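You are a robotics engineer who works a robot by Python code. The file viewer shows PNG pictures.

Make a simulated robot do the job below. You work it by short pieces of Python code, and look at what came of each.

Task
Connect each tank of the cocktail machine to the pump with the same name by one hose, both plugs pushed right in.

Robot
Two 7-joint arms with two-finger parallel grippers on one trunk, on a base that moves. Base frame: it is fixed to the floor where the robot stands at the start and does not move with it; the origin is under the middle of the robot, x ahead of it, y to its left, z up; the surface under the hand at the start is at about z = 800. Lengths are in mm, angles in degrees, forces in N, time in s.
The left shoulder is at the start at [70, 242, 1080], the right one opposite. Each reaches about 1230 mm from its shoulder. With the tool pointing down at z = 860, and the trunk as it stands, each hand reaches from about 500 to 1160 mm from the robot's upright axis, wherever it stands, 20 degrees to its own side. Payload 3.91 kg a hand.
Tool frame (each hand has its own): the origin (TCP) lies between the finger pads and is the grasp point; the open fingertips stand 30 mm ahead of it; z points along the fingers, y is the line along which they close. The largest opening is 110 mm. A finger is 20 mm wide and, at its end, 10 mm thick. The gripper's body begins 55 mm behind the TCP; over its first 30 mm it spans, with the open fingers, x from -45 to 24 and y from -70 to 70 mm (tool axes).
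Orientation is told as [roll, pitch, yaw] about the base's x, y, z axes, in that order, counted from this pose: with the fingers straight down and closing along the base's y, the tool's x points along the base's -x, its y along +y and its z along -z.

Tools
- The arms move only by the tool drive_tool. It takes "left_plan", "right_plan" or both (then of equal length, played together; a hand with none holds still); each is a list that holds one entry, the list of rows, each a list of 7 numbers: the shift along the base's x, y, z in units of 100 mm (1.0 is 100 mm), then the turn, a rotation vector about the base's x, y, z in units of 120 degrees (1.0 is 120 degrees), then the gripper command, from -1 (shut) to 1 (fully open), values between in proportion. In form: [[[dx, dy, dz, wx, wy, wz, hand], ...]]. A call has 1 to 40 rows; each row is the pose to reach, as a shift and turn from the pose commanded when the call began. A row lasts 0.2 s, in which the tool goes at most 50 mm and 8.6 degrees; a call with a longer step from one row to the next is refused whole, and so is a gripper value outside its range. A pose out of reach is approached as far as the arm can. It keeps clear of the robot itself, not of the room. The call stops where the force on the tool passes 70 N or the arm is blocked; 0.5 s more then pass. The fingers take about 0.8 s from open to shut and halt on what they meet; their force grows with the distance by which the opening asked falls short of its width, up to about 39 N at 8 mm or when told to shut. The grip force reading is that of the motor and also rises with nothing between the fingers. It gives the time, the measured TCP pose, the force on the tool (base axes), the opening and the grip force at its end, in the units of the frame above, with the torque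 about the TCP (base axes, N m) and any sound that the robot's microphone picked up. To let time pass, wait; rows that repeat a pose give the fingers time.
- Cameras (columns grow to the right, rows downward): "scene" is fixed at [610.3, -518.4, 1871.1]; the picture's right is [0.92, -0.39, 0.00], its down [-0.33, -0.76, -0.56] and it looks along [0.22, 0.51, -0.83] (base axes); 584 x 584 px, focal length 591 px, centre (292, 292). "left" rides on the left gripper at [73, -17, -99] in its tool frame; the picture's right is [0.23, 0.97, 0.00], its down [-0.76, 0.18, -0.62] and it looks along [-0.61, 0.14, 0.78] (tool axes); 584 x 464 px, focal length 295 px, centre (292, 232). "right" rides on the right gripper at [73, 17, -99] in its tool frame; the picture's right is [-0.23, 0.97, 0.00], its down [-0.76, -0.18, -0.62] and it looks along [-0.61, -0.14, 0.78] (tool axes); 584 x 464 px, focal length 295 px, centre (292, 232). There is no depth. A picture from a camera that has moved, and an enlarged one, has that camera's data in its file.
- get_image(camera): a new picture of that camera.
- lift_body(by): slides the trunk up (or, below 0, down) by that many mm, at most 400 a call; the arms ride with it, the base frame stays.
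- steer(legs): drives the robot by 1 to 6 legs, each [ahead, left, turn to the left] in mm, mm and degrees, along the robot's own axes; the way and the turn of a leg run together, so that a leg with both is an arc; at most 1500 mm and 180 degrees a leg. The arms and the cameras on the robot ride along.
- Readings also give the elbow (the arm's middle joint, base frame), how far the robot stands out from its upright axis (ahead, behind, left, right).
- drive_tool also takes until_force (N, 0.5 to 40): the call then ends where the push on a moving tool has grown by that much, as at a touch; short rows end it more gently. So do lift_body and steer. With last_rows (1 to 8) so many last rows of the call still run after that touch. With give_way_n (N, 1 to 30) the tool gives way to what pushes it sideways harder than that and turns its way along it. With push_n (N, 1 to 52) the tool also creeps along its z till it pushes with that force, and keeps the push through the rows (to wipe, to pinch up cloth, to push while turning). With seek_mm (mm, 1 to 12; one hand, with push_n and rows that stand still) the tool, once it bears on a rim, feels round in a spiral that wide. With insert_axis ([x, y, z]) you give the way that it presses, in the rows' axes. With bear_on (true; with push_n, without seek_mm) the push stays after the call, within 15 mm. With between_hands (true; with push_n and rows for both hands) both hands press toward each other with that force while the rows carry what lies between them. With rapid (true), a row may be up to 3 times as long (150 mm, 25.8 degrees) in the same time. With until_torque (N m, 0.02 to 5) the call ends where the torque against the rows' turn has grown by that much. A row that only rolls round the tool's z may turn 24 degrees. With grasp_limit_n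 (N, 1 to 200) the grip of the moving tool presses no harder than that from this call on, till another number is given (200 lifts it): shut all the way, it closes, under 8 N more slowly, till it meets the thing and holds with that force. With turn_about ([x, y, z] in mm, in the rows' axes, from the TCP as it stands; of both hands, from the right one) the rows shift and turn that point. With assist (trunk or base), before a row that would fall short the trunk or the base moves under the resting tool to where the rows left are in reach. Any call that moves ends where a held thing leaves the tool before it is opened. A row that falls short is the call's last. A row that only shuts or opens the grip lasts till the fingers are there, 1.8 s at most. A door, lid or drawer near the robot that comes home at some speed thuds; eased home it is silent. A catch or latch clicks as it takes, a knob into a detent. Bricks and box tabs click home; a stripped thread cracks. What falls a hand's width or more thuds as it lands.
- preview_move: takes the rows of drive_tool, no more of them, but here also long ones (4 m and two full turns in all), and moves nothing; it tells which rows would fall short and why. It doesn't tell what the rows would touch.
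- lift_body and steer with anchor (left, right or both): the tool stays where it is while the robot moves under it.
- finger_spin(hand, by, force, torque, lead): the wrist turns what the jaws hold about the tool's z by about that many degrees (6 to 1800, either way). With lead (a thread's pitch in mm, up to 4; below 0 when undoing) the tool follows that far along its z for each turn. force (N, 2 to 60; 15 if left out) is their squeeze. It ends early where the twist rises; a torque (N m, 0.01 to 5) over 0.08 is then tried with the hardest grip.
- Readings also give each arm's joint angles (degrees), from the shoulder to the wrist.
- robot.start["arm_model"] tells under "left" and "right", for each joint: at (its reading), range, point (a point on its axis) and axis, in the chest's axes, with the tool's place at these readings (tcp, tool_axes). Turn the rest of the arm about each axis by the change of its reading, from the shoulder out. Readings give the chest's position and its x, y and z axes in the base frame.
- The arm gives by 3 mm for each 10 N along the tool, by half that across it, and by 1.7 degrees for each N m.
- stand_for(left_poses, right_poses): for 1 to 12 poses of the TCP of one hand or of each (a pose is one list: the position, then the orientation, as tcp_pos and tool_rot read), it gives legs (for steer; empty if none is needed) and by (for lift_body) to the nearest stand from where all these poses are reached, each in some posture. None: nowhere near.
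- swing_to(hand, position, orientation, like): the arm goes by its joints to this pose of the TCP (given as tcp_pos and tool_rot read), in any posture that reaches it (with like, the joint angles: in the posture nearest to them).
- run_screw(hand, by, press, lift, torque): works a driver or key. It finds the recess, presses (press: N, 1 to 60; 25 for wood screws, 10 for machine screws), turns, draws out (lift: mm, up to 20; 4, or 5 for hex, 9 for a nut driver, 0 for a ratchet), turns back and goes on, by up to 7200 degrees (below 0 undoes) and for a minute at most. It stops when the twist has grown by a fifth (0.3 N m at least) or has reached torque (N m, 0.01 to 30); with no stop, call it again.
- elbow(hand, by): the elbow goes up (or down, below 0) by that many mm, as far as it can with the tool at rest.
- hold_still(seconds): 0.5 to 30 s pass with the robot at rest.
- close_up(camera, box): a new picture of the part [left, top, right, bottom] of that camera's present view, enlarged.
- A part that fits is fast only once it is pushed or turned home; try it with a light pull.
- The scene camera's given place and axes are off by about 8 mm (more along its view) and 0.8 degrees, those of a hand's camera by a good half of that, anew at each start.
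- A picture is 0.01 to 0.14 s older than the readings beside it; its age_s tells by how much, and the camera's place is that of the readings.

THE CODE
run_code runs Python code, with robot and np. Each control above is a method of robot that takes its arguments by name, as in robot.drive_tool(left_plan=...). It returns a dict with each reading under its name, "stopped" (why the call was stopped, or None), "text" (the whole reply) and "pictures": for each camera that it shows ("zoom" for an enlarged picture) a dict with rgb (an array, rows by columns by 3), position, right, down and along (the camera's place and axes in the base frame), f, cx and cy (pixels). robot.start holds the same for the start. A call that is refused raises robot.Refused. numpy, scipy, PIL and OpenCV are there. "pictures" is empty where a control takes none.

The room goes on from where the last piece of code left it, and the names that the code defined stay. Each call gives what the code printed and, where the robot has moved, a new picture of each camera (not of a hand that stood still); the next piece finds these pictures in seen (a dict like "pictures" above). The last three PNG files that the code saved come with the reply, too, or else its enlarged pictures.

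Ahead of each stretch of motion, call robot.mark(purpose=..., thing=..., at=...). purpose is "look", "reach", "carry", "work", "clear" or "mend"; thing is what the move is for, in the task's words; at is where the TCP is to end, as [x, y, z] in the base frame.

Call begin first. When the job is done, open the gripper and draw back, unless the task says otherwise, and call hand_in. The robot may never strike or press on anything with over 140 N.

Request:
begin()

```text
The code runs in /workdir/runs/start0.
t: 0.0
left_tcp_pos: [817.1, 188.9, 1305.0]
left_tool_rot: [0.1, 0.0, 0.1]
left_contact_force: [0.4, 0.6, -1.0]
left_wrist_torque: [0.02, -0.01, 0.0]
left_grip_width: 110.0
left_grasp_force: 0.0
left_joint angles: [114.3, 33.9, -80.6, 79.2, -73.4, 115.3, -129.2]
left_elbow: [494.8, 513.5, 1277.1]
right_tcp_pos: [778.6, -368.4, 1290.1]
right_tool_rot: [0.1, 0.0, 0.0]
right_contact_force: [-0.6, 0.5, 0.4]
right_wrist_torque: [0.0, 0.0, 0.02]
right_grip_width: 109.9
right_grasp_force: 0.1
right_joint angles: [118.3, 49.4, -86.6, 85.4, -72.7, 115.4, -139.5]
right_elbow: [402.9, -628.1, 1265.7]
trunk travel left (down, up): [-525.0, 415.0]
robot x, y, heading: [1.1, 0.0, -0.1]
stands out: [885.0, 270.0, 603.0, 716.0]
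chest position: [10.7, -0.8, 1079.8]
chest axes: [[0.9999, 0.0, -0.0102], [0.0, 1.0, 0.0012], [0.0102, -0.0012, 0.9999]]
at 0 s; pictures: scene, right, left
```

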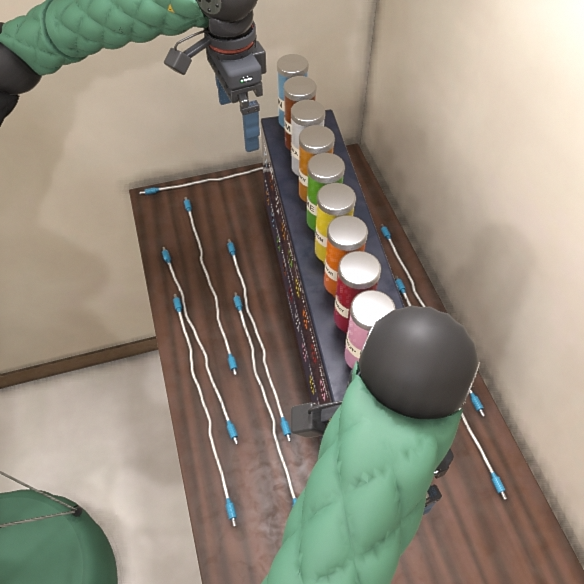

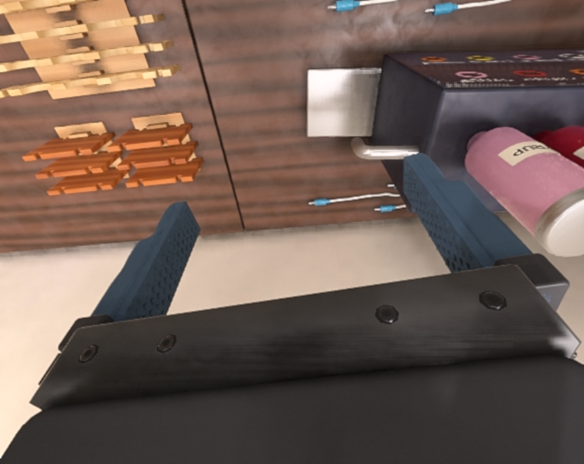

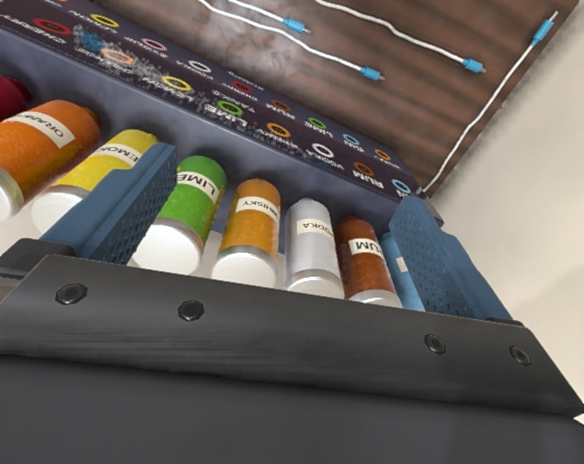

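```python
from PIL import Image
import json
print({k:(v if k not in('pictures','text') else None) for k,v in robot.start.items()})
for c,p in robot.start['pictures'].items():
    print(c,{k:v for k,v in p.items() if k!='rgb'})
a=robot.close_up(camera='scene',box=[110,120,410,420])
b=robot.close_up(camera='left',box=[0,0,292,232])
c=robot.close_up(camera='left',box=[200,50,492,282])
```

```text
{'stopped': None, 'text': None, 't': 0.0, 'left_tcp_pos': [817.1, 188.9, 1305.0], 'left_tool_rot': [0.1, 0.0, 0.1], 'left_contact_force': [0.4, 0.6, -1.0], 'left_wrist_torque': [0.02, -0.01, 0.0], 'left_grip_width': 110.0, 'left_grasp_force': 0.0, 'left_joint angles': [114.3, 33.9, -80.6, 79.2, -73.4, 115.3, -129.2], 'left_elbow': [494.8, 513.5, 1277.1], 'right_tcp_pos': [778.6, -368.4, 1290.1], 'right_tool_rot': [0.1, 0.0, 0.0], 'right_contact_force': [-0.6, 0.5, 0.4], 'right_wrist_torque': [0.0, 0.0, 0.02], 'right_grip_width': 109.9, 'right_grasp_force': 0.1, 'right_joint angles': [118.3, 49.4, -86.6, 85.4, -72.7, 115.4, -139.5], 'right_elbow': [402.9, -628.1, 1265.7], 'trunk travel left (down, up)': [-525.0, 415.0], 'robot x, y, heading': [1.1, 0.0, -0.1], 'stands out': [885.0, 270.0, 603.0, 716.0], 'chest position': [10.7, -0.8, 1079.8], 'chest axes': [[0.9999, 0.0, -0.0102], [0.0, 1.0, 0.0012], [0.0102, -0.0012, 0.9999]], 'pictures': None, 'arm_model': {'left': {'at': [114.27, 33.87, -80.58, 79.22, -73.41, 115.32, -129.22], 'range': [[-66.0, 170.0], [-23.0, 147.0], [-147.0, 147.0], [2.0, 144.0], [-164.0, 164.0], [-115.0, 115.0], [-172.0, 172.0]], 'point': [[59.0, 157.1, 1.2], [59.0, 243.8, 1.1], [181.2, 334.2, 57.6], [482.4, 515.0, 203.6], [596.9, 429.2, 283.8], [788.1, 191.6, 432.8], [789.2, 191.6, 377.8]], 'axis': [[0.0, -1.0, 0.0012], [-0.4203, 0.0011, 0.9074], [-0.7535, -0.5576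, -0.3483], [0.4974, -0.137, -0.8566], [-0.5633, 0.6999, -0.439], [0.7743, 0.6327, 0.0151], [-0.0197, 0.0002, 0.9998]], 'slides': [False, False, False, False, False, False, False], 'tcp': [791.8, 191.5, 242.8], 'tool_axes': [[-0.9998, -0.0004, -0.0197], [-0.0004, 1.0, -0.0002], [0.0197, -0.0002, -0.9998]]}, 'right': {'at': [118.28, 49.44, -86.57, 85.42, -72.69, 115.41, -139.52], 'range': [[-66.0, 170.0], [-23.0, 147.0], [-147.0, 147.0], [2.0, 144.0], [-164.0, 164.0], [-115.0, 115.0], [-172.0, 172.0]], 'point': [[59.0, -154.6, 1.5], [59.0, -241.2, 1.6], [151.3, -364.4, 52.7], [390.5, -627.8, 187.4], [518.1, -564.1, 268.3], [748.5, -364.9, 418.2], [749.6, -365.0, 363.2]], 'axis': [[0.0, -1.0, 0.0012], [0.4827, -0.001, -0.8758], [0.5694, -0.7594, 0.3147], [-0.5216, -0.0379, 0.8523], [0.6787, 0.5868, 0.4415], [-0.6487, 0.7609, -0.0141], [0.0197, -0.0018, -0.9998]], 'slides': [False, False, False, False, False, False, False], 'tcp': [752.2, -365.2, 228.2], 'tool_axes': [[-0.9998, 0.0004, -0.0197], [0.0004, 1.0, -0.0017], [0.0197, -0.0018, -0.9998]]}}}
scene {'position': array([ 610.3, -518.4, 1871.1]), 'right': array([ 0.9196, -0.3929,  0.    ]), 'down': array([-0.3265, -0.764 , -0.5565]), 'along': array([ 0.2187,  0.5118, -0.8308]), 'f': 591.2, 'cx': 292.0, 'cy': 292.0, 'age_s': 0.068}
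right {'position': array([ 703.9, -351.8, 1389.7]), 'right': array([2.284e-01, 9.736e-01, 7.000e-04]), 'down': array([ 0.7625, -0.1794,  0.6216]), 'along': array([ 0.6053, -0.1415, -0.7833]), 'f': 295.0, 'cx': 292.0, 'cy': 232.0, 'age_s': 0.02}
left {'position': array([ 744.6,  172.1, 1403.4]), 'right': array([-0.2274,  0.9737,  0.0015]), 'down': array([0.7609, 0.1768, 0.6243]), 'along': array([ 0.6078,  0.1431, -0.7811]), 'f': 295.0, 'cx': 292.0, 'cy': 232.0, 'age_s': 0.021}
at 0 s; pictures: 002_zoom.png, 003_zoom.png, 004_zoom.png
```

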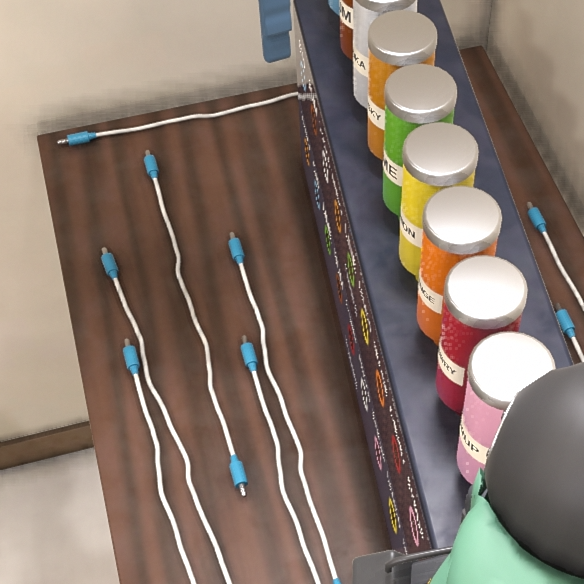

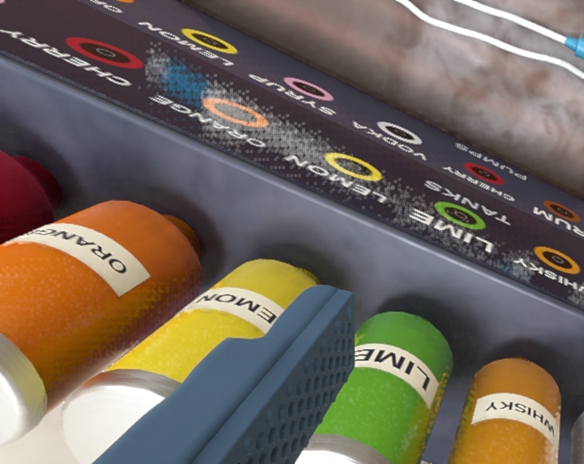

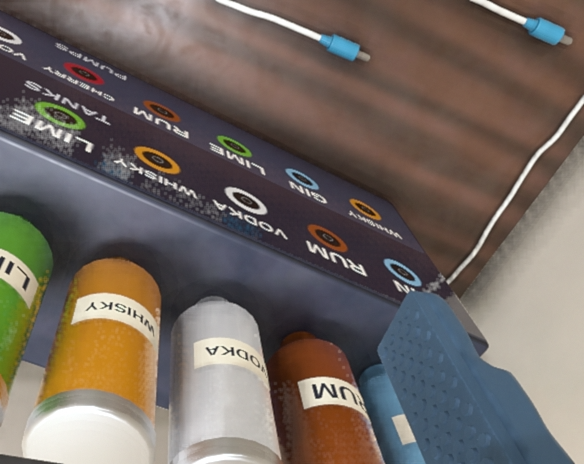

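```python
import cv2
def ray(p,u,v):
    d=p['along']+p['right']*(u-p['cx'])/p['f']+p['down']*(v-p['cy'])/p['f']
    return np.array(p['position'],float),d/np.linalg.norm(d)
def hit(p,u,v,ax=2,val=800):
    o,d=ray(p,u,v); t=(val-o[ax])/d[ax]; return o+t*d
def proj(p,X):
    r=np.array(X,float)-p['position']; z=r@p['along']
    return np.array([p['cx']+p['f']*(r@p['right'])/z,p['cy']+p['f']*(r@p['down'])/z])
def tri(rs):
    A=np.zeros((3,3));b=np.zeros(3)
    for o,d in rs:
        M=np.eye(3)-np.outer(d,d);A+=M;b+=M@o
    X=np.linalg.solve(A,b)
    return X,[float(np.linalg.norm(np.cross(X-o,d))) for o,d in rs]
np.set_printoptions(precision=1,suppress=True,linewidth=150)
S0=robot.start['pictures']
s=S0['scene']
for uv in [(130,190),(357,144),(200,584),(584,556),(150,190),(187,205),(232,365),(166,255),(232,432),(177,302),(232,512),(231,247),(286,428),(238,301),(386,232),(478,404),(400,286),(499,485)]:
    print(uv,hit(s,*uv,val=805))
r=S0['right']
for uv in [(345,5),(445,8),(320,202),(385,208),(390,186),(308,69),(308,136),(383,56),(243,230),(185,0)]:
    print('r',uv,hit(r,*uv,val=805))
l=S0['left']
for uv in [(295,24),(372,74),(474,65),(543,30),(584,20),(440,195)]:
    print('l',uv,hit(l,*uv,val=805))
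a=robot.close_up(camera='right',box=[292,0,584,232])
b=robot.close_up(camera='scene',box=[230,40,430,240])
c=robot.close_up(camera='scene',box=[340,200,584,520])
```

```text
(130, 190) [643.7 571.6 805. ]
(357, 144) [1229.4  498.9  805. ]
(200, 584) [ 527.7 -329.8  805. ]
(584, 556) [1131.  -541.5  805. ]
(150, 190) [688.9 552.3 805. ]
(187, 205) [757.5 469.6 805. ]
(232, 365) [711.1  23.6 805. ]
(166, 255) [668.1 343.3 805. ]
(232, 432) [ 663.5 -107.8  805. ]
(177, 302) [653.8 211.6 805. ]
(232, 512) [ 614.3 -243.8  805. ]
(231, 247) [811.3 307.1 805. ]
(286, 428) [ 759.6 -140.3  805. ]
(238, 301) [775.1 162.5 805. ]
(386, 232) [1158.3  207.   805. ]
(478, 404) [1118.4 -241.2  805. ]
(400, 286) [1114.2   60.1  805. ]
(499, 485) [1067.4 -387.   805. ]
r (345, 5) [ 731.5 -272.3  805. ]
r (445, 8) [ 771.4 -119.   805. ]
r (320, 202) [1083.4 -373.1  805. ]
r (385, 208) [1135.4 -225.5  805. ]
r (390, 186) [1077.5 -212.3  805. ]
r (308, 69) [ 805.8 -346.4  805. ]
r (308, 136) [ 923.1 -369.8  805. ]
r (383, 56) [ 815.8 -217.1  805. ]
r (243, 230) [1121.2 -576.   805. ]
r (185, 0) [ 668.4 -514.3  805. ]
l (295, 24) [778.4 186.  805. ]
l (372, 74) [819.  339.8 805. ]
l (474, 65) [764.  511.9 805. ]
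l (543, 30) [691.7 593.7 805. ]
l (584, 20) [664.7 649.5 805. ]
l (440, 195) [1022.2  596.8  805. ]
at 0 s; pictures: 005_zoom.png, 006_zoom.png, 007_zoom.png
```

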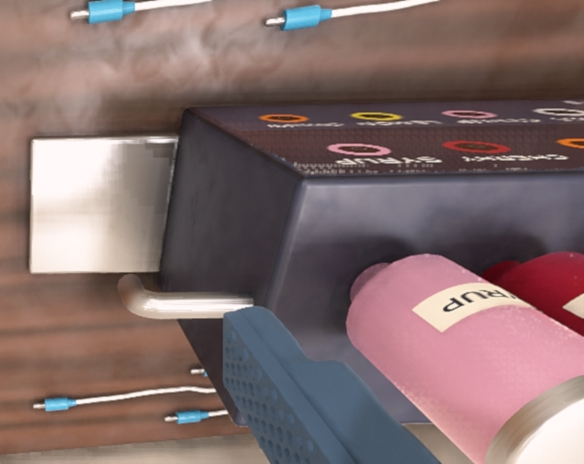

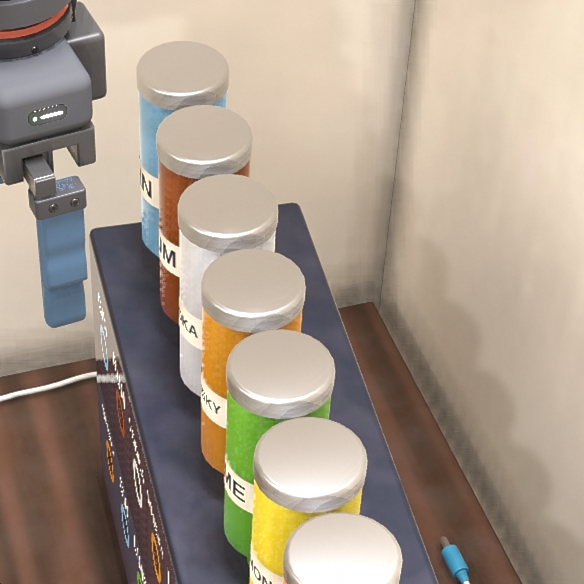

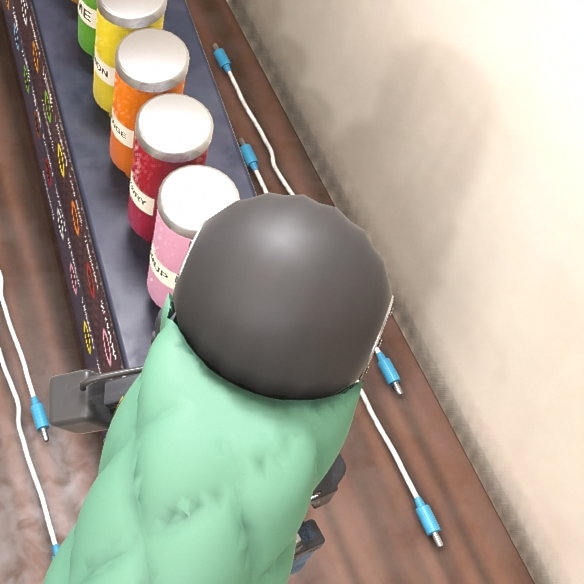

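```python
for a,b,c in [((231,247),l,(372,74)),((187,205),l,(474,65)),((238,301),l,(295,24)),((150,190),l,(543,30)),((286,428),r,(445,8)),((478,404),r,(385,208)),((499,485),r,(320,202))]:
    print(tri([ray(s,*a),ray(b,*c)]))
z1=robot.close_up(camera='scene',box=[250,150,330,290])
z2=robot.close_up(camera='scene',box=[270,270,350,410])
z3=robot.close_up(camera='right',box=[400,30,584,130])
print({k:v for k,v in z1['pictures']['zoom'].items() if k!='rgb'},z1['pictures']['zoom']['rgb'].shape)
```

```text
(array([825.6, 358.7, 738.3]), [1.6813464795904363, 1.6813464795905244])
(array([770.3, 574.6, 692.9]), [2.8523091893883725, 2.85230918938851])
(array([780.8, 186.8, 767. ]), [0.212410850830287, 0.21241085083033898])
(array([689.8, 656.6, 707.7]), [7.9236183295205995, 7.92361832952064])
(array([ 736.8, -214.4, 1030. ]), [9.949188663453745, 9.949188663453823])
(array([1101. , -243.3,  847.1]), [8.657149032189526, 8.657149032189608])
(array([1070.7, -380.1,  813.1]), [9.73539591095407, 9.73539591095428])
{'position': array([ 610.3, -518.4, 1871.1]), 'right': array([ 0.9, -0.4,  0. ]), 'down': array([-0.3, -0.8, -0.6]), 'along': array([ 0.2,  0.5, -0.8]), 'f': 2466.0, 'cx': 300.3, 'cy': 592.3, 'age_s': 0.068} (584, 584, 3)
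at 0 s; pictures: 008_zoom.png, 009_zoom.png, 010_zoom.png
```

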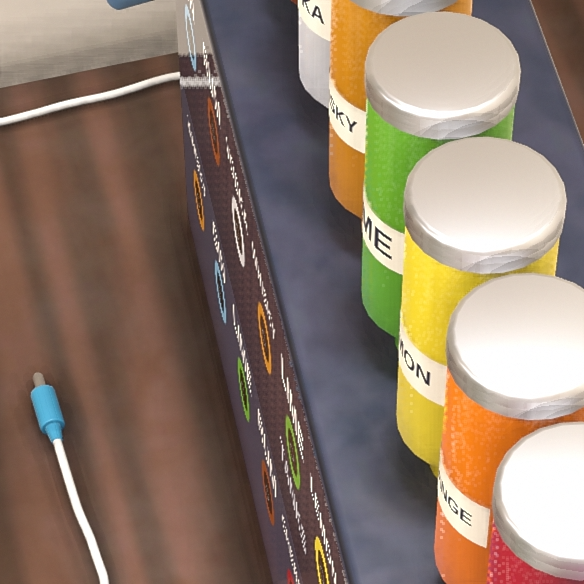

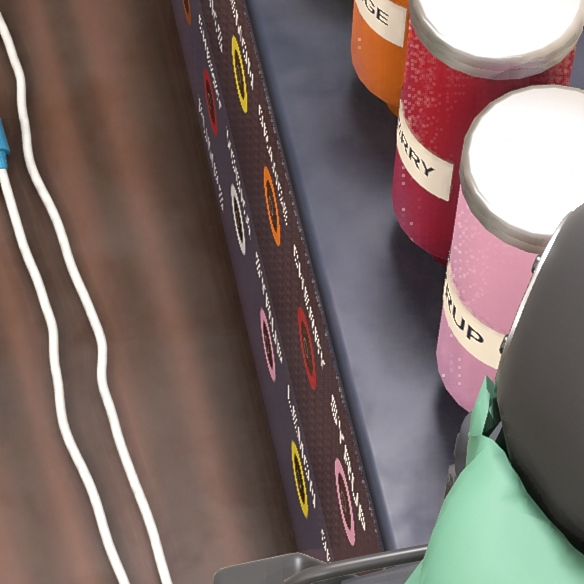

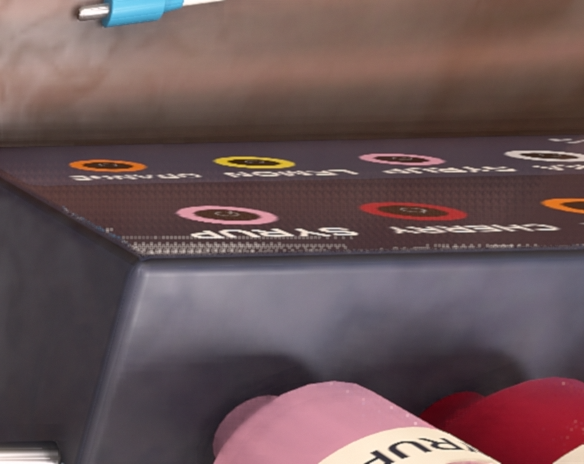

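```python
TN=['GIN','RUM','VODKA','WHISKY','LIME','LEMON','ORANGE','CHERRY','SYRUP']
PN=['WHISKY','GIN','LIME','RUM','CHERRY','VODKA','SYRUP','LEMON','ORANGE']
Z1,Z2,Z3=[z['pictures']['zoom'] for z in (z1,z2,z3)]
obs={}
def add(k,cam,p,uv): obs.setdefault(k,[]).append((cam,p,uv))
for i,uv in enumerate([(190,38),(215,132),(239,232),(265,337),(293,452)]): add(('T',i),'s',Z1,uv)
for i,uv in enumerate([(199,200),(222,292),(244,389),(269,492)]): add(('P',i),'s',Z1,uv)
for i,uv in enumerate([(241,74),(272,206),(307,348),(345,502)]): add(('T',i+5),'s',Z2,uv)
for i,uv in enumerate([(211,103),(238,220),(268,344),(300,479)]): add(('P',i+4),'s',Z2,uv)
for i,uv in zip([8,7,6,5],[(107,166),(254,162),(402,160),(546,156)]): add(('P',i),'r',Z3,uv)
for i,uv in zip([8,7],[(228,215),(413,211)]): add(('T',i),'r',Z3,uv)
for i,uv in zip(range(7,-1,-1),[(53,26),(118,56),(177,83),(230,108),(278,130),(323,150),(364,169),(401,186)]): add(('T',i),'l',l,uv)
for i,uv in zip(range(7,-1,-1),[(105,21),(154,45),(200,66),(242,87),(281,106),(316,123),(351,139),(383,155)]): add(('P',i),'l',l,uv)
for k in sorted(obs):
    if len(obs[k])>1:
        X,e=tri([ray(p,*uv) for c,p,uv in obs[k]]); print(k,[c for c,_,_ in obs[k]],X,np.array(e))
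        hh=[(c,p,uv) for c,p,uv in obs[k] if c!='s']
        if len(hh)==2: print('    hands',tri([ray(p,*uv) for c,p,uv in hh]))
z4=robot.close_up(camera='left',box=[330,20,510,110])
z5=robot.close_up(camera='scene',box=[200,470,270,540])
z6=robot.close_up(camera='right',box=[310,0,490,60])
```

```text
('P', 0) ['s', 'l'] [955.7 426.7 794.5] [7.3 7.3]
('P', 1) ['s', 'l'] [935.2 343.  808.5] [5.4 5.4]
('P', 2) ['s', 'l'] [915.5 261.6 824.1] [5.3 5.3]
('P', 3) ['s', 'l'] [899.4 189.2 828.7] [4.8 4.8]
('P', 4) ['s', 'l'] [882.2 115.4 835. ] [4.5 4.5]
('P', 5) ['s', 'r', 'l'] [864.5  44.9 860.3] [12.5 11.   2.5]
    hands (array([866.1,  49.1, 869.6]), [3.346877632144103, 3.3468776321440274])
('P', 6) ['s', 'r', 'l'] [850.  -24.3 863.5] [12.  10.6  2. ]
    hands (array([851.9, -19.7, 872.5]), [2.708160668214895, 2.7081606682149535])
('P', 7) ['s', 'r', 'l'] [835.2 -93.1 863.1] [10.9  9.9  1.3]
    hands (array([837. , -88.3, 871.7]), [2.4763030435839952, 2.476303043584008])
('T', 0) ['s', 'l'] [955.3 426.2 926.4] [8.8 8.8]
('T', 1) ['s', 'l'] [936.9 345.8 934.8] [7.1 7.1]
('T', 2) ['s', 'l'] [916.7 265.1 946.6] [5.7 5.7]
('T', 3) ['s', 'l'] [898.2 187.7 957.9] [5. 5.]
('T', 4) ['s', 'l'] [881.5 114.8 963.2] [4.5 4.5]
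('T', 5) ['s', 'l'] [865.  43. 968.] [3.3 3.3]
('T', 6) ['s', 'l'] [848.7 -27.6 972.9] [3.2 3.2]
('T', 7) ['s', 'r', 'l'] [834.  -93.2 986.3] [9.7 9.2 1.6]
    hands (array([835.8, -88.4, 992.2]), [3.120216678227263, 3.120216678227152])
('T', 8) ['s', 'r'] [ 775.6 -235.  1152.4] [0.3 0.3]
at 0 s; pictures: 011_zoom.png, 012_zoom.png, 013_zoom.png
```

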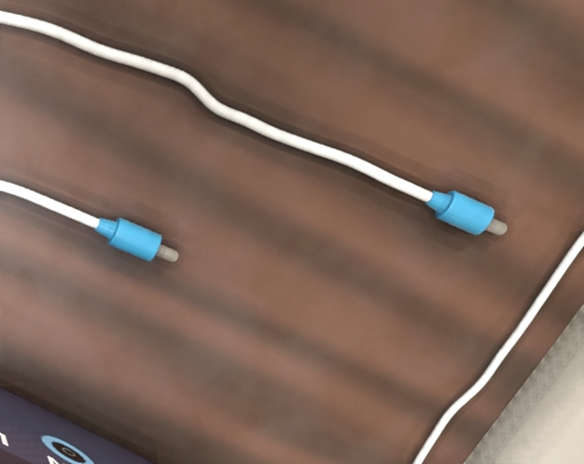

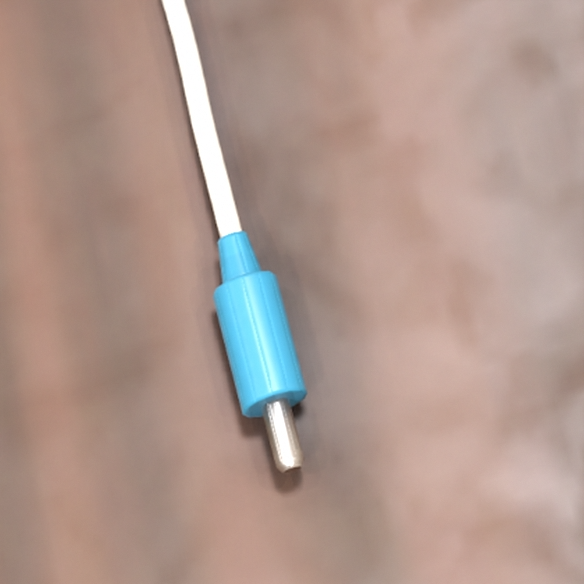

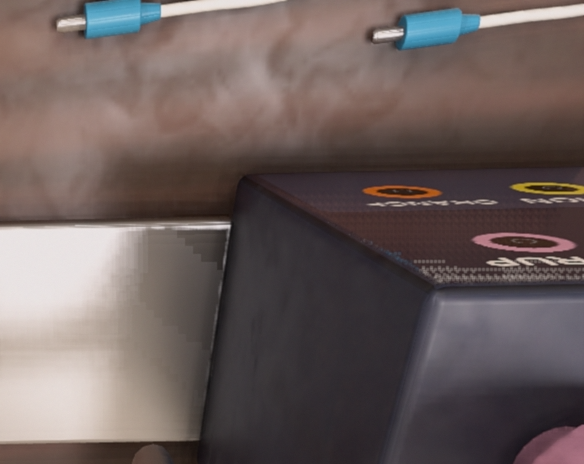

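```python
from scipy.optimize import least_squares
from scipy.spatial.transform import Rotation as Rot
def corr(p,c):
    # c: 3 shift, 3 rotvec (deg), in camera axes
    Rc=np.stack([p['right'],p['down'],p['along']],1)
    R2=Rc@Rot.from_rotvec(np.radians(c[3:])).as_matrix()
    q=dict(p); q['position']=np.array(p['position'])+Rc@c[:3]; q['right'],q['down'],q['along']=R2.T
    return q
def sock(g,k):
    x,y,yaw,pitch,zp,zt=g[:6]
    U=np.array([-np.sin(np.radians(yaw)),np.cos(np.radians(yaw)),0])
    return np.array([x,y,zp if k[0]=='P' else zt])+U*(4-k[1])*pitch
plugobs=[[('s',s,(231,247)),('l',l,(372,74))],[('s',s,(187,205)),('l',l,(474,65))],[('s',s,(238,301)),('l',l,(295,24))],[('s',s,(150,190)),('l',l,(543,30))],[('s',s,(286,428)),('r',r,(443,9))],[('s',s,(478,404)),('r',r,(385,208))],[('s',s,(499,485)),('r',r,(320,202))]]
def res(v):
    g=v[:6];C={'s':v[6:12],'l':v[12:18],'r':v[18:24]};zt=v[24]
    out=[]
    for k,ol in obs.items():
        X=sock(g,k)
        for c,p,uv in ol:
            f0=591 if c=='s' else 295
            out+=list((proj(corr(p,C[c]),X)-uv)*f0/p['f']/0.6)
    for i,ol in enumerate(plugobs):
        X=np.r_[v[25+2*i:27+2*i],zt+7]
        for c,p,uv in ol: out+=list((proj(corr(p,C[c]),X)-uv)/1.5)
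    out+=list(C['s'][:3]/[5,5,10])+list(C['s'][3:]/0.5)
    for c in 'lr': out+=list(C[c][:3]/3)+list(C[c][3:]/0.3)
    out.append((zt-800)/15)
    return np.array(out)
v0=np.r_[881,117,-12,70,870,990,np.zeros(18),800,np.concatenate([hit(s,*o[0][2],val=807)[:2] for o in plugobs])]
sol=least_squares(res,v0); v=sol.x
np.set_printoptions(precision=2)
print(v[:6],v[6:12],v[12:18],v[18:24],v[24],np.abs(sol.fun).max(),np.sqrt(np.mean(sol.fun**2)))
print(v[25:].reshape(-1,2))
g=v[:6].copy();CS,CL,CR=v[6:12].copy(),v[12:18].copy(),v[18:24].copy();ZT=v[24]
def frame():
    global O,U,D,N
    O=np.array([g[0],g[1],0]);a=np.radians(g[2]);U=np.array([-np.sin(a),np.cos(a),0]);N=np.array([np.cos(a),np.sin(a),0]);D=-N
frame()
def ud(X): X=np.array(X,float); return np.array([(X-O)@U,(X-O)@D,X[2]])
def W(u,d,z): return O+u*U+d*D+np.array([0,0,z])
sc,lc,rc=corr(s,CS),corr(l,CL),corr(r,CR)
def hitd(p,u,v,d=0):
    o,dd=ray(p,u,v); t=(d-(o-O)@D)/(dd@D); return o+t*dd
print('top front right',ud(hitd(rc,292+303/2,180/2)), 'bottom', ud(hitd(rc,292+185/2,108/2)), ud(hit(rc,292+185/2,108/2,val=ZT)))
print('top front left',ud(hitd(sc,261.2,118.8)))
for zz in (1030,1040,1050): print(zz,ud(hit(sc,261.2,118.8,val=zz)),ud(hit(sc,332,109.5,val=zz)),ud(hit(rc,292+303/2,90,val=zz)),ud(hit(rc,292+240/2,425/2,val=zz)))
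print('table',[ (hit(sc,*uv,val=ZT),ud(hit(sc,*uv,val=ZT))) for uv in [(130,190),(357,144),(200,584),(584,556)]])
print('wall',hit(sc,0,388,val=0),hit(sc,158,350,val=0))
for nm,uv in dict(F=(150,190),C1=(187,205),C2=(232,365),D1=(166,255),D2=(232,432),E1=(177,302),E2=(232,512),A1=(231,247),A2=(286,428),B1=(238,301),G1=(386,232),G2=(478,404),H1=(400,286),H2=(499,485),Fm=(262,169)).items():
    X=hit(sc,*uv,val=ZT+7);print(nm,X,ud(X))
for nm,uv in dict(B2=(345,5),I2tip=(390,186),tray1=(308,69),tray2=(308,136),seam=(243,230),seam2=(185,0)).items():
    X=hit(rc,*uv,val=ZT+7);print(nm,X,ud(X))
# gripper plate in the tool frame
cam=dict(position=np.array([73,17,-99.]),right=np.array([-.23,.97,0]),down=np.array([-.76,-.18,-.62]),along=np.array([-.61,-.14,.78]),f=295,cx=292,cy=232)
for uv in [(515,265),(578,355),(75,328),(30,403)]: print(hit(cam,*uv,ax=0,val=24))
```

```text
[875.23 117.85 -11.87  69.58 875.6  994.93] [ 1.29  0.13 -7.52  1.11 -0.22 -0.08] [-1.32  1.32  2.92  0.38 -0.04  0.05] [ 0.41 -2.33 -2.74  0.27  0.25 -0.14] 805.5917895529151 2.2213761443507005 0.4876058215299212
[[ 816.97  335.51]
 [ 762.86  504.4 ]
 [ 777.8   184.86]
 [ 692.15  586.23]
 [ 764.41 -121.52]
 [1124.84 -222.28]
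 [1073.28 -369.04]]
top front right [-341.14   -0.   1066.47] bottom [-337.73    0.    812.57] [-335.84   -0.9   805.59]
top front left [ 317.73   -0.   1070.8 ]
1030 [ 368.3    -6.47 1030.  ] [ 368.92 -166.39 1030.  ] [-323.89   -8.39 1030.  ] [-320.54 -175.7  1030.  ]
1040 [ 355.9    -4.89 1040.  ] [ 356.52 -162.91 1040.  ] [-328.62   -6.09 1040.  ] [-325.36 -168.75 1040.  ]
1050 [ 343.51   -3.3  1050.  ] [ 344.12 -159.44 1050.  ] [-333.35   -3.79 1050.  ] [-330.19 -161.81 1050.  ]
table [(array([646.14, 615.15, 805.59]), array([439.52, 326.51, 805.59])), (array([1247.93,  544.49,  805.59]), array([ 494.19, -276.95,  805.59])), (array([ 531.63, -312.81,  805.59]), array([-492.14,  247.64,  805.59])), (array([1140.29, -524.25,  805.59]), array([-573.83, -391.5 ,  805.59]))]
wall [ 21.79 708.63  -0.  ] [569.48 640.12   0.  ]
F [691.93 588.1  812.59] [422.48 276.13 812.59]
C1 [761.97 502.88 812.59] [353.49 190.06 812.59]
C2 [715.42  44.5  812.59] [-104.67  141.3   812.59]
D1 [671.25 371.71 812.59] [206.46 251.85 812.59]
D2 [667.71 -89.35 812.59] [-245.46  160.45  812.59]
E1 [657.12 236.21 812.59] [ 70.95 237.8  812.59]
E2 [ 618.6  -227.13  812.59] [-390.4   180.17  812.59]
A1 [816.71 335.55 812.59] [201.   102.06 812.59]
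A2 [ 764.48 -121.81  812.59] [-257.32   59.07  812.59]
B1 [779.99 186.82 812.59] [ 47.9  107.4  812.59]
G1 [1169.16  235.19  812.59] [ 175.3  -263.5   812.59]
G2 [1125.9  -222.08  812.59] [-281.08 -315.24  812.59]
H1 [1123.4    84.32  812.59] [  18.24 -249.76  812.59]
H2 [1073.78 -369.38  812.59] [-435.95 -294.55  812.59]
Fm [976.7  548.15 812.59] [441.97 -10.77 812.59]
B2 [ 725.14 -270.19  812.59] [-410.62   67.05  812.59]
I2tip [1066.06 -209.61  812.59] [-281.2  -254.12  812.59]
tray1 [ 798.81 -343.06  812.59] [-466.78  -20.04  812.59]
tray2 [ 914.59 -365.62  812.59] [-465.03 -137.98  812.59]
seam [1109.97 -567.64  812.59] [-622.53 -370.74  812.59]
seam2 [ 663.89 -509.48  812.59] [-657.4    77.75  812.59]
[ 24.    49.32 -58.92]
[ 24.    47.91 -76.78]
[ 24.   -47.95 -57.83]
[ 24.   -47.03 -74.65]
at 0 s; pictures: none, as the robot has not moved
```

```python
def R_from_rpy(rpy):
    return Rot.from_euler('xyz',rpy,degrees=True).as_matrix()@np.diag([-1.,1,-1])
def rpy_from_R(R):
    return Rot.from_matrix(R@np.diag([-1.,1,-1])).as_euler('xyz',degrees=True)
zz=robot.close_up(camera='scene',box=[140,0,300,160])['pictures']['zoom']
zc=corr(zz,CS)
im=zz['rgb'].copy()
Rl=R_from_rpy(robot.start['left_tool_rot']);Pl=np.array(robot.start['left_tcp_pos'])
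def box3(im,p,P,R,lo,hi,col):
    import itertools
    cs=list(itertools.product(*zip(lo,hi)))
    for i,a in enumerate(cs):
        for b in cs[i+1:]:
            if sum(x!=y for x,y in zip(a,b))==1:
                cv2.line(im,tuple(int(t) for t in proj(p,P+R@np.array(a))),tuple(int(t) for t in proj(p,P+R@np.array(b))),col,1)
box3(im,zc,Pl,Rl,(-45,-50,-85),(24,50,-55),(255,0,0))
box3(im,zc,Pl,Rl,(-10,-65,-30),(10,-55,30),(0,255,0))
box3(im,zc,Pl,Rl,(-40,-40,-190),(40,40,-135),(255,255,0))
cv2.circle(im,tuple(int(t) for t in proj(zc,Pl+Rl@np.array([73,-17,-99]))),4,(255,0,255),-1)
Image.fromarray(np.hstack([zz['rgb'],im])).save('a.png')
z=robot.close_up(camera='scene',box=[270,370,470,570])['pictures']['zoom'];Image.fromarray(z['rgb']).save('b.png')
z=robot.close_up(camera='left',box=[400,0,584,220])['pictures']['zoom'];Image.fromarray(z['rgb']).save('c.png')
```

```text
at 0 s; pictures: a.png, b.png, c.png
```

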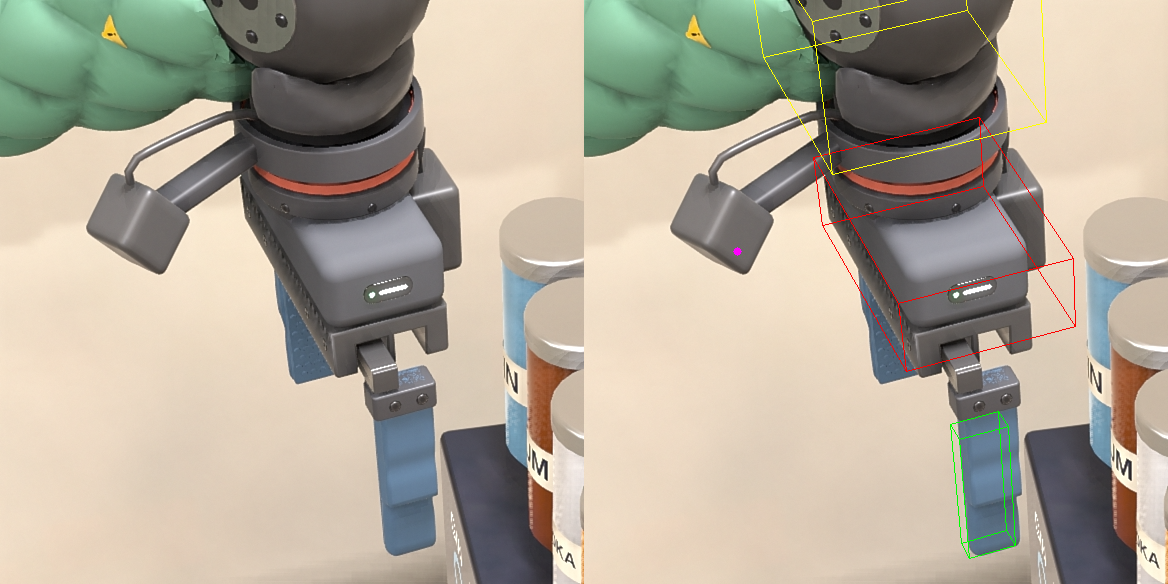

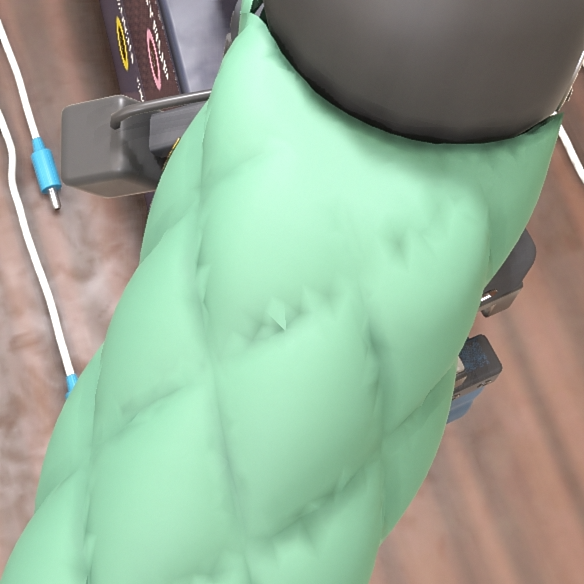

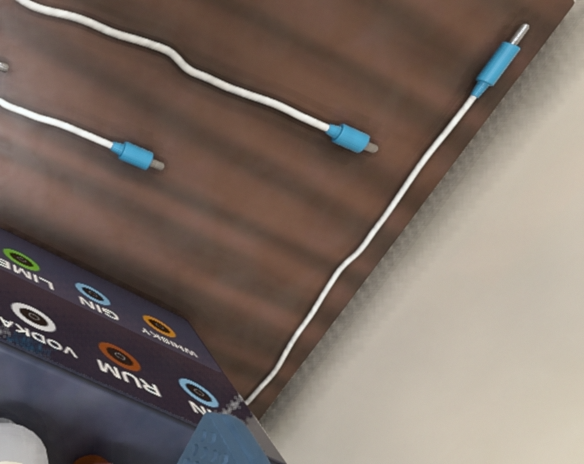

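```python
AM=robot.start['arm_model']
ST=dict(robot.start)
def fk(hand,q,chest=None,cax=None):
    m=AM[hand];R=np.eye(3);t=np.zeros(3);pts=[]
    for i in range(7):
        p=np.array(m['point'][i]);a=np.array(m['axis'][i]);a=a/np.linalg.norm(a)
        pts.append(R@p+t)
        Ri=Rot.from_rotvec(a*np.radians(q[i]-m['at'][i])).as_matrix()
        t=R@(p-Ri@p)+t;R=R@Ri
    P=R@np.array(m['tcp'])+t;RT=R@np.array(m['tool_axes']).T
    c=np.array(ST['chest position'] if chest is None else chest);A=np.array(ST['chest axes'] if cax is None else cax).T
    return c+A@P,A@RT,np.array([c+A@p for p in pts])
for h in ('left','right'):
    P,R,pts=fk(h,ST[h+'_joint angles']);print(P,ST[h+'_tcp_pos'],rpy_from_R(R),pts[3],ST[h+'_elbow'])
def Rtool(yaw,tilt,roll=0):
    # plug axis heading = yaw, fingers lean forward by tilt, roll about plug axis
    return (Rot.from_euler('z',yaw,degrees=True)*Rot.from_euler('x',roll,degrees=True)*Rot.from_euler('y',-tilt,degrees=True)).as_matrix()@np.diag([-1.,1,-1])
print(Rtool(0,30),rpy_from_R(Rtool(-12,30)))
def row(P0,R0,P,R,gr):
    return list((np.array(P)-P0)/100)+list(np.degrees(Rot.from_matrix(R@R0.T).as_rotvec())/120)+[gr]
def cur(h): return np.array(ST[h+'_tcp_pos']),R_from_rpy(ST[h+'_tool_rot'])
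def prev(h,poses):
    P0,R0=cur(h)
    rr=robot.preview_move(**{h+'_plan':[[row(P0,R0,P,R,0) for P,R in poses]]})
    return rr
rr=prev('left',[(W(200,110,900),Rtool(78,30)),(W(200,110,840),Rtool(78,30))]);print(rr['text'],rr.keys())
print(prev('left',[(W(-100,141,900),Rtool(-100,30)),(W(-100,141,840),Rtool(-100,30))])['text'])
print(prev('right',[(W(50,110,900),Rtool(78,30)),(W(50,110,840),Rtool(78,30))])['text'])
print(prev('right',[(W(-390,180,900),Rtool(-100,30)),(W(-390,180,840),Rtool(-100,30))])['text'])
```

```text
[ 804.97  190.86 1315.01] [817.1, 188.9, 1305.0] [ 0.03 -0.57  0.09] [ 494.9   514.2  1279.23] [494.8, 513.5, 1277.1]
[ 765.34 -365.94 1299.95] [778.6, -368.4, 1290.1] [-0.06 -0.55 -0.04] [ 403.26 -628.56 1262.67] [402.9, -628.1, 1265.7]
[[-0.87  0.    0.5 ]
 [ 0.    1.    0.  ]
 [-0.5   0.   -0.87]] [  0. -30. -12.]
every row is in reach dict_keys(['stopped', 'text', 'every row is in reach', 'pictures'])
left hand would fall short: row 1, 2 (row 1: joint 7 at its end (1 is at the shoulder); short by 185.0 mm and 44.0 degrees; another posture of the arm reaches the last pose; with assist the robot looks for a place from which the rows are in reach)
right hand would fall short: row 1, 2 (row 1: joint 7 at its end (1 is at the shoulder); short by 95.0 mm and 12.0 degrees; another posture of the arm reaches the last pose; with assist the robot looks for a place from which the rows are in reach)
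every row is in reach
at 0 s; pictures: scene
```

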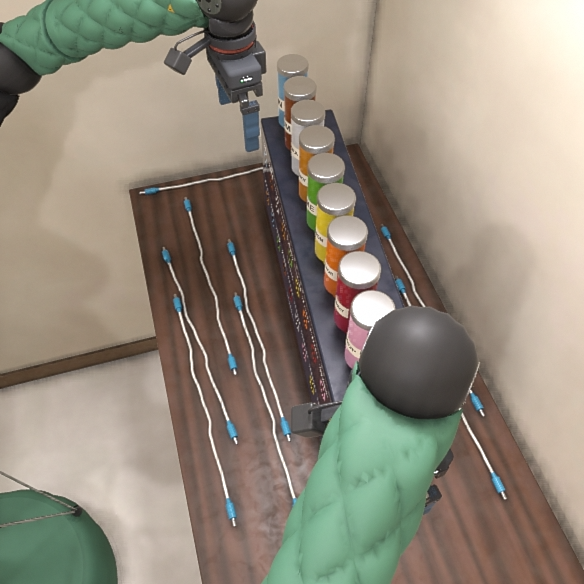

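```python
OFF={}
for h in ('left','right'):
    P,R,pts=fk(h,ST[h+'_joint angles']);OFF[h]=np.array(ST[h+'_tcp_pos'])-P
def jac(h,q,**k):
    P,R,pts=fk(h,q,**k);J=np.zeros((6,7));E=np.zeros((3,7))
    for i in range(7):
        q2=np.array(q,float);q2[i]+=0.1;P2,R2,p2=fk(h,q2,**k)
        J[:3,i]=(P2-P)/0.1;J[3:,i]=Rot.from_matrix(R2@R.T).as_rotvec()*300/0.1;E[:,i]=(p2[3]-pts[3])/0.1
    return P,R,pts,J,E
def ik(h,q,Pt,Rt,swz=None,n=60,**k):
    q=np.array(q,float);rg=np.array(AM[h]['range'])
    for it in range(n):
        P,R,pts,J,E=jac(h,q,**k)
        e=np.r_[Pt-OFF[h]-P,Rot.from_matrix(Rt@R.T).as_rotvec()*300]
        if swz is not None:
            J=np.vstack([J,0.3*E[2]]);e=np.r_[e,0.3*(swz-pts[3][2])]
        ne=np.linalg.norm(e)
        if ne<0.3:break
        if ne>30:e=e*30/ne
        q=np.clip(q+J.T@np.linalg.solve(J@J.T+0.05*np.eye(len(e)),e),rg[:,0],rg[:,1])
    return q,pts,ne
def tcp_for(tip,R): return np.array(tip)-R[:,2]*30
np.set_printoptions(precision=0)
tests={'left':[('A1',W(201,102,811),Rtool(83,25)),('P0',W(278,17,876),Rtool(-12,25)),('T0',W(278,17,995),Rtool(-12,25)),('E1',W(71,238,811),Rtool(83,25)),('C1',W(353,190,811),Rtool(83,25)),('F',W(422,276,811),Rtool(153,25)),('C2',W(-105,141,811),Rtool(-97,25))],
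'right':[('B2',W(-410,67,811),Rtool(-90,25)),('P1',W(209,17,876),Rtool(-12,25)),('P8',W(-278,17,876),Rtool(-12,25)),('C2',W(-105,141,811),Rtool(-97,25)),('E2',W(-390,180,811),Rtool(-97,25))]}
for h in tests:
    for nm,tip,R in tests[h]:
        P0,R0=cur(h);q=ST[h+'_joint angles'];Pt=tcp_for(tip,R);rv=Rot.from_matrix(R@R0.T).as_rotvec()
        for f in np.linspace(0,1,9)[1:]:
            q,pts,ne=ik(h,q,P0+(Pt-P0)*f,Rot.from_rotvec(rv*f).as_matrix()@R0)
        print(h,nm,'minnorm',q,pts[3],round(ne,1))
        for zz in (1200,1300,1380):
            q2,pts,ne=ik(h,q,Pt,R,swz=zz);print('        ',zz,q2,pts[3],round(ne,1))
np.set_printoptions(precision=1)
```

```text
left A1 minnorm [  94.   47. -102.  100. -106.   99.  -44.] [ 464.  614. 1100.] 0.3
         1200 [ 109.   42. -124.  100.  -96.   86.  -42.] [ 473.  585. 1200.] 0.0
         1300 [ 122.   33. -144.  100.  -85.   72.  -42.] [ 481.  520. 1300.] 0.2
         1380 [ 130.   22. -147.  102.  -74.   58.  -44.] [ 478.  431. 1383.] 148.4
left P0 minnorm [  88.   58.  -87.   94. -102.   69. -154.] [ 389.  681. 1072.] 0.0
         1200 [ 114.   54. -123.   94.  -89.   53. -152.] [ 393.  662. 1200.] 0.0
         1300 [ 128.   45. -147.   94.  -75.   39. -155.] [ 404.  609. 1300.] 0.1
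         1380 [ 137.   37. -147.   97.  -59.   29. -162.] [ 397.  548. 1386.] 214.4
left T0 minnorm [  95.   57.  -84.   93.  -97.   78. -156.] [ 395.  675. 1112.] 0.0
         1200 [ 113.   56. -109.   93.  -88.   67. -155.] [ 382.  670. 1200.] 0.0
         1300 [ 130.   49. -135.   93.  -75.   54. -157.] [ 373.  635. 1300.] 0.0
         1380 [ 139.   40. -147.   93.  -60.   43. -163.] [ 370.  579. 1382.] 79.2
left E1 minnorm [  95.   46. -103.  121. -101.  103.  -23.] [ 468.  610. 1109.] 0.0
         1200 [ 109.   43. -120.  121.  -96.   92.  -21.] [ 473.  585. 1200.] 0.3
         1300 [ 122.   35. -136.  121.  -89.   78.  -20.] [ 474.  530. 1300.] 0.0
         1380 [ 130.   25. -147.  121.  -82.   65.  -21.] [ 469.  453. 1380.] 16.3
left C1 minnorm [  94.   64. -101.  105. -111.   96.  -55.] [ 343.  711. 1091.] 0.0
         1200 [ 117.   58. -132.  105. -101.   83.  -51.] [ 359.  685. 1200.] 0.1
         1300 [ 130.   48. -147.  106.  -92.   69.  -50.] [ 379.  628. 1303.] 83.4
         1380 [ 140.   40. -147.  110.  -85.   59.  -49.] [ 371.  572. 1388.] 254.7
left F minnorm [  97.   68. -105.   95.  -89.  106.   -1.] [ 304.  732. 1099.] 0.0
         1200 [ 121.   62. -139.   95.  -78.   93.   -2.] [ 323.  707. 1200.] 0.3
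         1300 [ 135.   52. -147.   97.  -67.   81.   -6.] [ 337.  657. 1307.] 180.8
         1380 [ 147.   46. -147.  105.  -60.   73.   -9.] [ 308.  617. 1393.] 362.4
left C2 minnorm [  68.   41.  -69.  110.  -90.   80. -172.] [476. 569. 932.] 207.4
         1200 [ 108.   38. -119.  110.  -66.   48. -172.] [ 498.  553. 1198.] 244.9
         1300 [ 120.   31. -136.  110.  -50.   36. -172.] [ 498.  497. 1294.] 299.4
         1380 [ 127.   22. -147.  110.  -28.   29. -172.] [ 493.  428. 1364.] 386.2
right B2 minnorm [  98.   45. -107.  111.  -99.  100.  -25.] [ 473. -601. 1126.] 0.0
         1200 [ 109.   42. -121.  111.  -93.   91.  -24.] [ 478. -578. 1200.] 0.2
         1300 [ 122.   33. -139.  111.  -85.   77.  -24.] [ 481. -519. 1300.] 0.0
         1380 [ 130.   23. -147.  112.  -76.   64.  -26.] [ 477. -434. 1382.] 63.2
right P1 minnorm [  97.  -11. -101.   60. -103.   80.  -95.] [ 591. -105. 1139.] 0.0
         1200 [ 105.  -13. -114.   60.  -89.   71.  -94.] [ 575.  -86. 1200.] 0.0
         1300 [ 121.  -23. -144.   60.  -51.   52. -102.] [ 506.  -11. 1304.] 33.6
         1380 [ 136.  -23. -147.   65.   -1.   41. -128.] [ 434.  -12. 1409.] 233.2
right P8 minnorm [  98.   43.  -99.  113. -111.   81.  -95.] [ 489. -582. 1131.] 0.0
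         1200 [ 108.   41. -111.  113. -107.   73.  -92.] [ 486. -568. 1200.] 0.1
         1300 [ 121.   34. -129.  113. -100.   61.  -89.] [ 477. -524. 1300.] 0.0
         1380 [ 131.   26. -142.  113.  -94.   48.  -87.] [ 465. -461. 1380.] 0.0
right C2 minnorm [  99.   13. -107.   96.  -84.   99.   -2.] [ 600. -330. 1153.] 0.1
         1200 [ 104.   11. -114.   96.  -79.   93.   -3.] [ 594. -313. 1200.] 0.0
         1300 [ 116.    4. -129.   96.  -66.   79.   -8.] [ 565. -249. 1300.] 0.2
         1380 [ 127.   -8. -145.   96.  -48.   64.  -18.] [ 512. -145. 1379.] 0.2
right E2 minnorm [  99.   45. -108.  123.  -93.  102.   -6.] [ 475. -598. 1135.] 0.0
         1200 [ 109.   42. -119.  123.  -89.   94.   -5.] [ 478. -578. 1200.] 0.1
         1300 [ 122.   34. -135.  123.  -83.   80.   -6.] [ 478. -523. 1300.] 0.1
         1380 [ 130.   25. -147.  123.  -76.   67.   -9.] [ 472. -448. 1380.] 2.4
at 0 s; pictures: none, as the robot has not moved
```

```python
def hitd(p,u,v,d=0):
    o,dd=ray(p,u,v); t=(d-(o-O)@D)/(dd@D); return o+t*dd
for uv in [(292.5,62),(372,305),(337,195)]: print('tank top',ud(hitd(sc,*uv,d=-76)))
def stand(x,y,hd,z=1080):
    A=Rot.from_euler('z',hd,degrees=True).as_matrix()
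    return dict(chest=np.array([x,y,z])+A@np.array([10,0,0]),cax=(A@np.array(ST['chest axes']).T).T)
def wally(x): return 655-0.123*(x-569)
np.set_printoptions(precision=0)
k=stand(70,-260,0)
seqL=[('C2',W(-105,141,811),Rtool(-97,25)),('P0',W(278,17,876),Rtool(-12,25)),('A1',W(201,102,811),Rtool(83,25)),('P1',W(209,17,876),Rtool(-12,25)),('A2',W(-200,65,811),Rtool(-112,25)),('T0',W(278,17,995),Rtool(-12,25)),('C1',W(353,190,811),Rtool(83,25)),('T3',W(70,17,995),Rtool(-12,25)),('E1',W(71,238,811),Rtool(83,25)),('P4',W(0,17,876),Rtool(-12,25)),('F',W(422,276,811),Rtool(153,25)),('P5',W(-70,17,876),Rtool(-12,25))]
def runseq(h,q,seq,k):
    for nm,tip,R in seq:
        P0,R0,_=fk(h,q,**k);P0=P0+OFF[h];Pt=tcp_for(tip,R);rv=Rot.from_matrix(R@R0.T).as_rotvec()
        for f in np.linspace(0,1,9)[1:]:
            q,pts,ne=ik(h,q,P0+(Pt-P0)*f,Rot.from_rotvec(rv*f).as_matrix()@R0,**k)
        print(h,nm,q,'elbow',pts[3],'wallgap',round(wally(pts[3][0])-pts[3][1]),round(ne,1))
    return q
runseq('left',[100,50,-105,105,80,-90,-40],seqL,k)
seqR=[('B2',W(-330,67,811),Rtool(-112,25)),('T4',W(0,17,995),Rtool(-12,25)),('H2',W(-436,-294,811),Rtool(-97,25)),('P6',W(-139,17,876),Rtool(-12,25)),('I2',W(-255,-254,811),Rtool(-97,-20)),('P8',W(-278,17,876),Rtool(-12,25)),('G2',W(-281,-315,811),Rtool(-97,-20)),('P3',W(70,17,876),Rtool(-12,25))]
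runseq('right',ST['right_joint angles'],seqR,k)
np.set_printoptions(precision=1)
```

```text
tank top [ 364.1  -76.  1163.7]
tank top [-236.   -76.  1161.7]
tank top [ -17.8  -76.  1168.1]
left C2 [ 90.  70. -97. 118. 107. -68. -54.] elbow [ 355.  481. 1077.] wallgap 200 0.0
left P0 [ 96.  74. -97.  88.  91. -64.   2.] elbow [ 319.  495. 1095.] wallgap 191 0.1
left A1 [  94.   70. -101.  103.   67.  -93.  116.] elbow [ 356.  480. 1088.] wallgap 201 0.0
left P1 [ 97.  74. -98.  96.  87. -64.  10.] elbow [ 320.  494. 1098.] wallgap 191 0.0
left A2 [ 90.  55. -96. 110. 110. -71. -62.] elbow [ 477.  408. 1075.] wallgap 259 0.2
left T0 [104.  73. -95.  86.  93. -74.   1.] elbow [ 325.  491. 1124.] wallgap 194 0.0
left C1 [  97.   82. -104.   98.   65.  -87.  101.] elbow [ 253.  514. 1085.] wallgap 180 0.1
left T3 [105.  70. -95. 107.  87. -75.  26.] elbow [ 353.  479. 1136.] wallgap 203 0.2
left E1 [  96.   78. -104.  128.   68. -100.  133.] elbow [ 290.  504. 1088.] wallgap 185 0.1
left P4 [ 100.   67. -101.  113.   78.  -66.   37.] elbow [ 377.  469. 1114.] wallgap 209 0.1
left F [  96.   80. -104.   80.   81. -105.  152.] elbow [ 268.  510. 1085.] wallgap 182 0.0
left P5 [ 100.   63. -101.  117.   75.  -67.   45.] elbow [ 412.  450. 1120.] wallgap 224 0.1
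right B2 [ 100.   11. -108.   97.  -75.   97.   15.] elbow [ 670. -573. 1164.] wallgap 1216 0.2
right T4 [108. -13. -98.  69. -95.  86. -86.] elbow [ 634. -342. 1233.] wallgap 989 0.3
right H2 [  95.   10. -111.   54.  -90.   96.  -42.] elbow [ 676. -566. 1118.] wallgap 1207 0.0
right P6 [ 104.    1. -105.   92. -101.   81.  -75.] elbow [ 667. -476. 1201.] wallgap 1119 0.1
right I2 [ 87.  13. -91.  59. -79.  71. -40.] elbow [ 674. -587. 1053.] wallgap 1229 0.1
right P8 [ 105.   16. -105.  108. -104.   81.  -74.] elbow [ 654. -613. 1207.] wallgap 1257 0.1
right G2 [ 87.  10. -90.  46. -77.  74. -50.] elbow [ 677. -556. 1052.] wallgap 1198 0.0
right P3 [ 100.  -23. -104.   57.  -97.   80.  -87.] elbow [ 618. -260. 1158.] wallgap 909 0.0
at 0 s; pictures: none, as the robot has not moved
```

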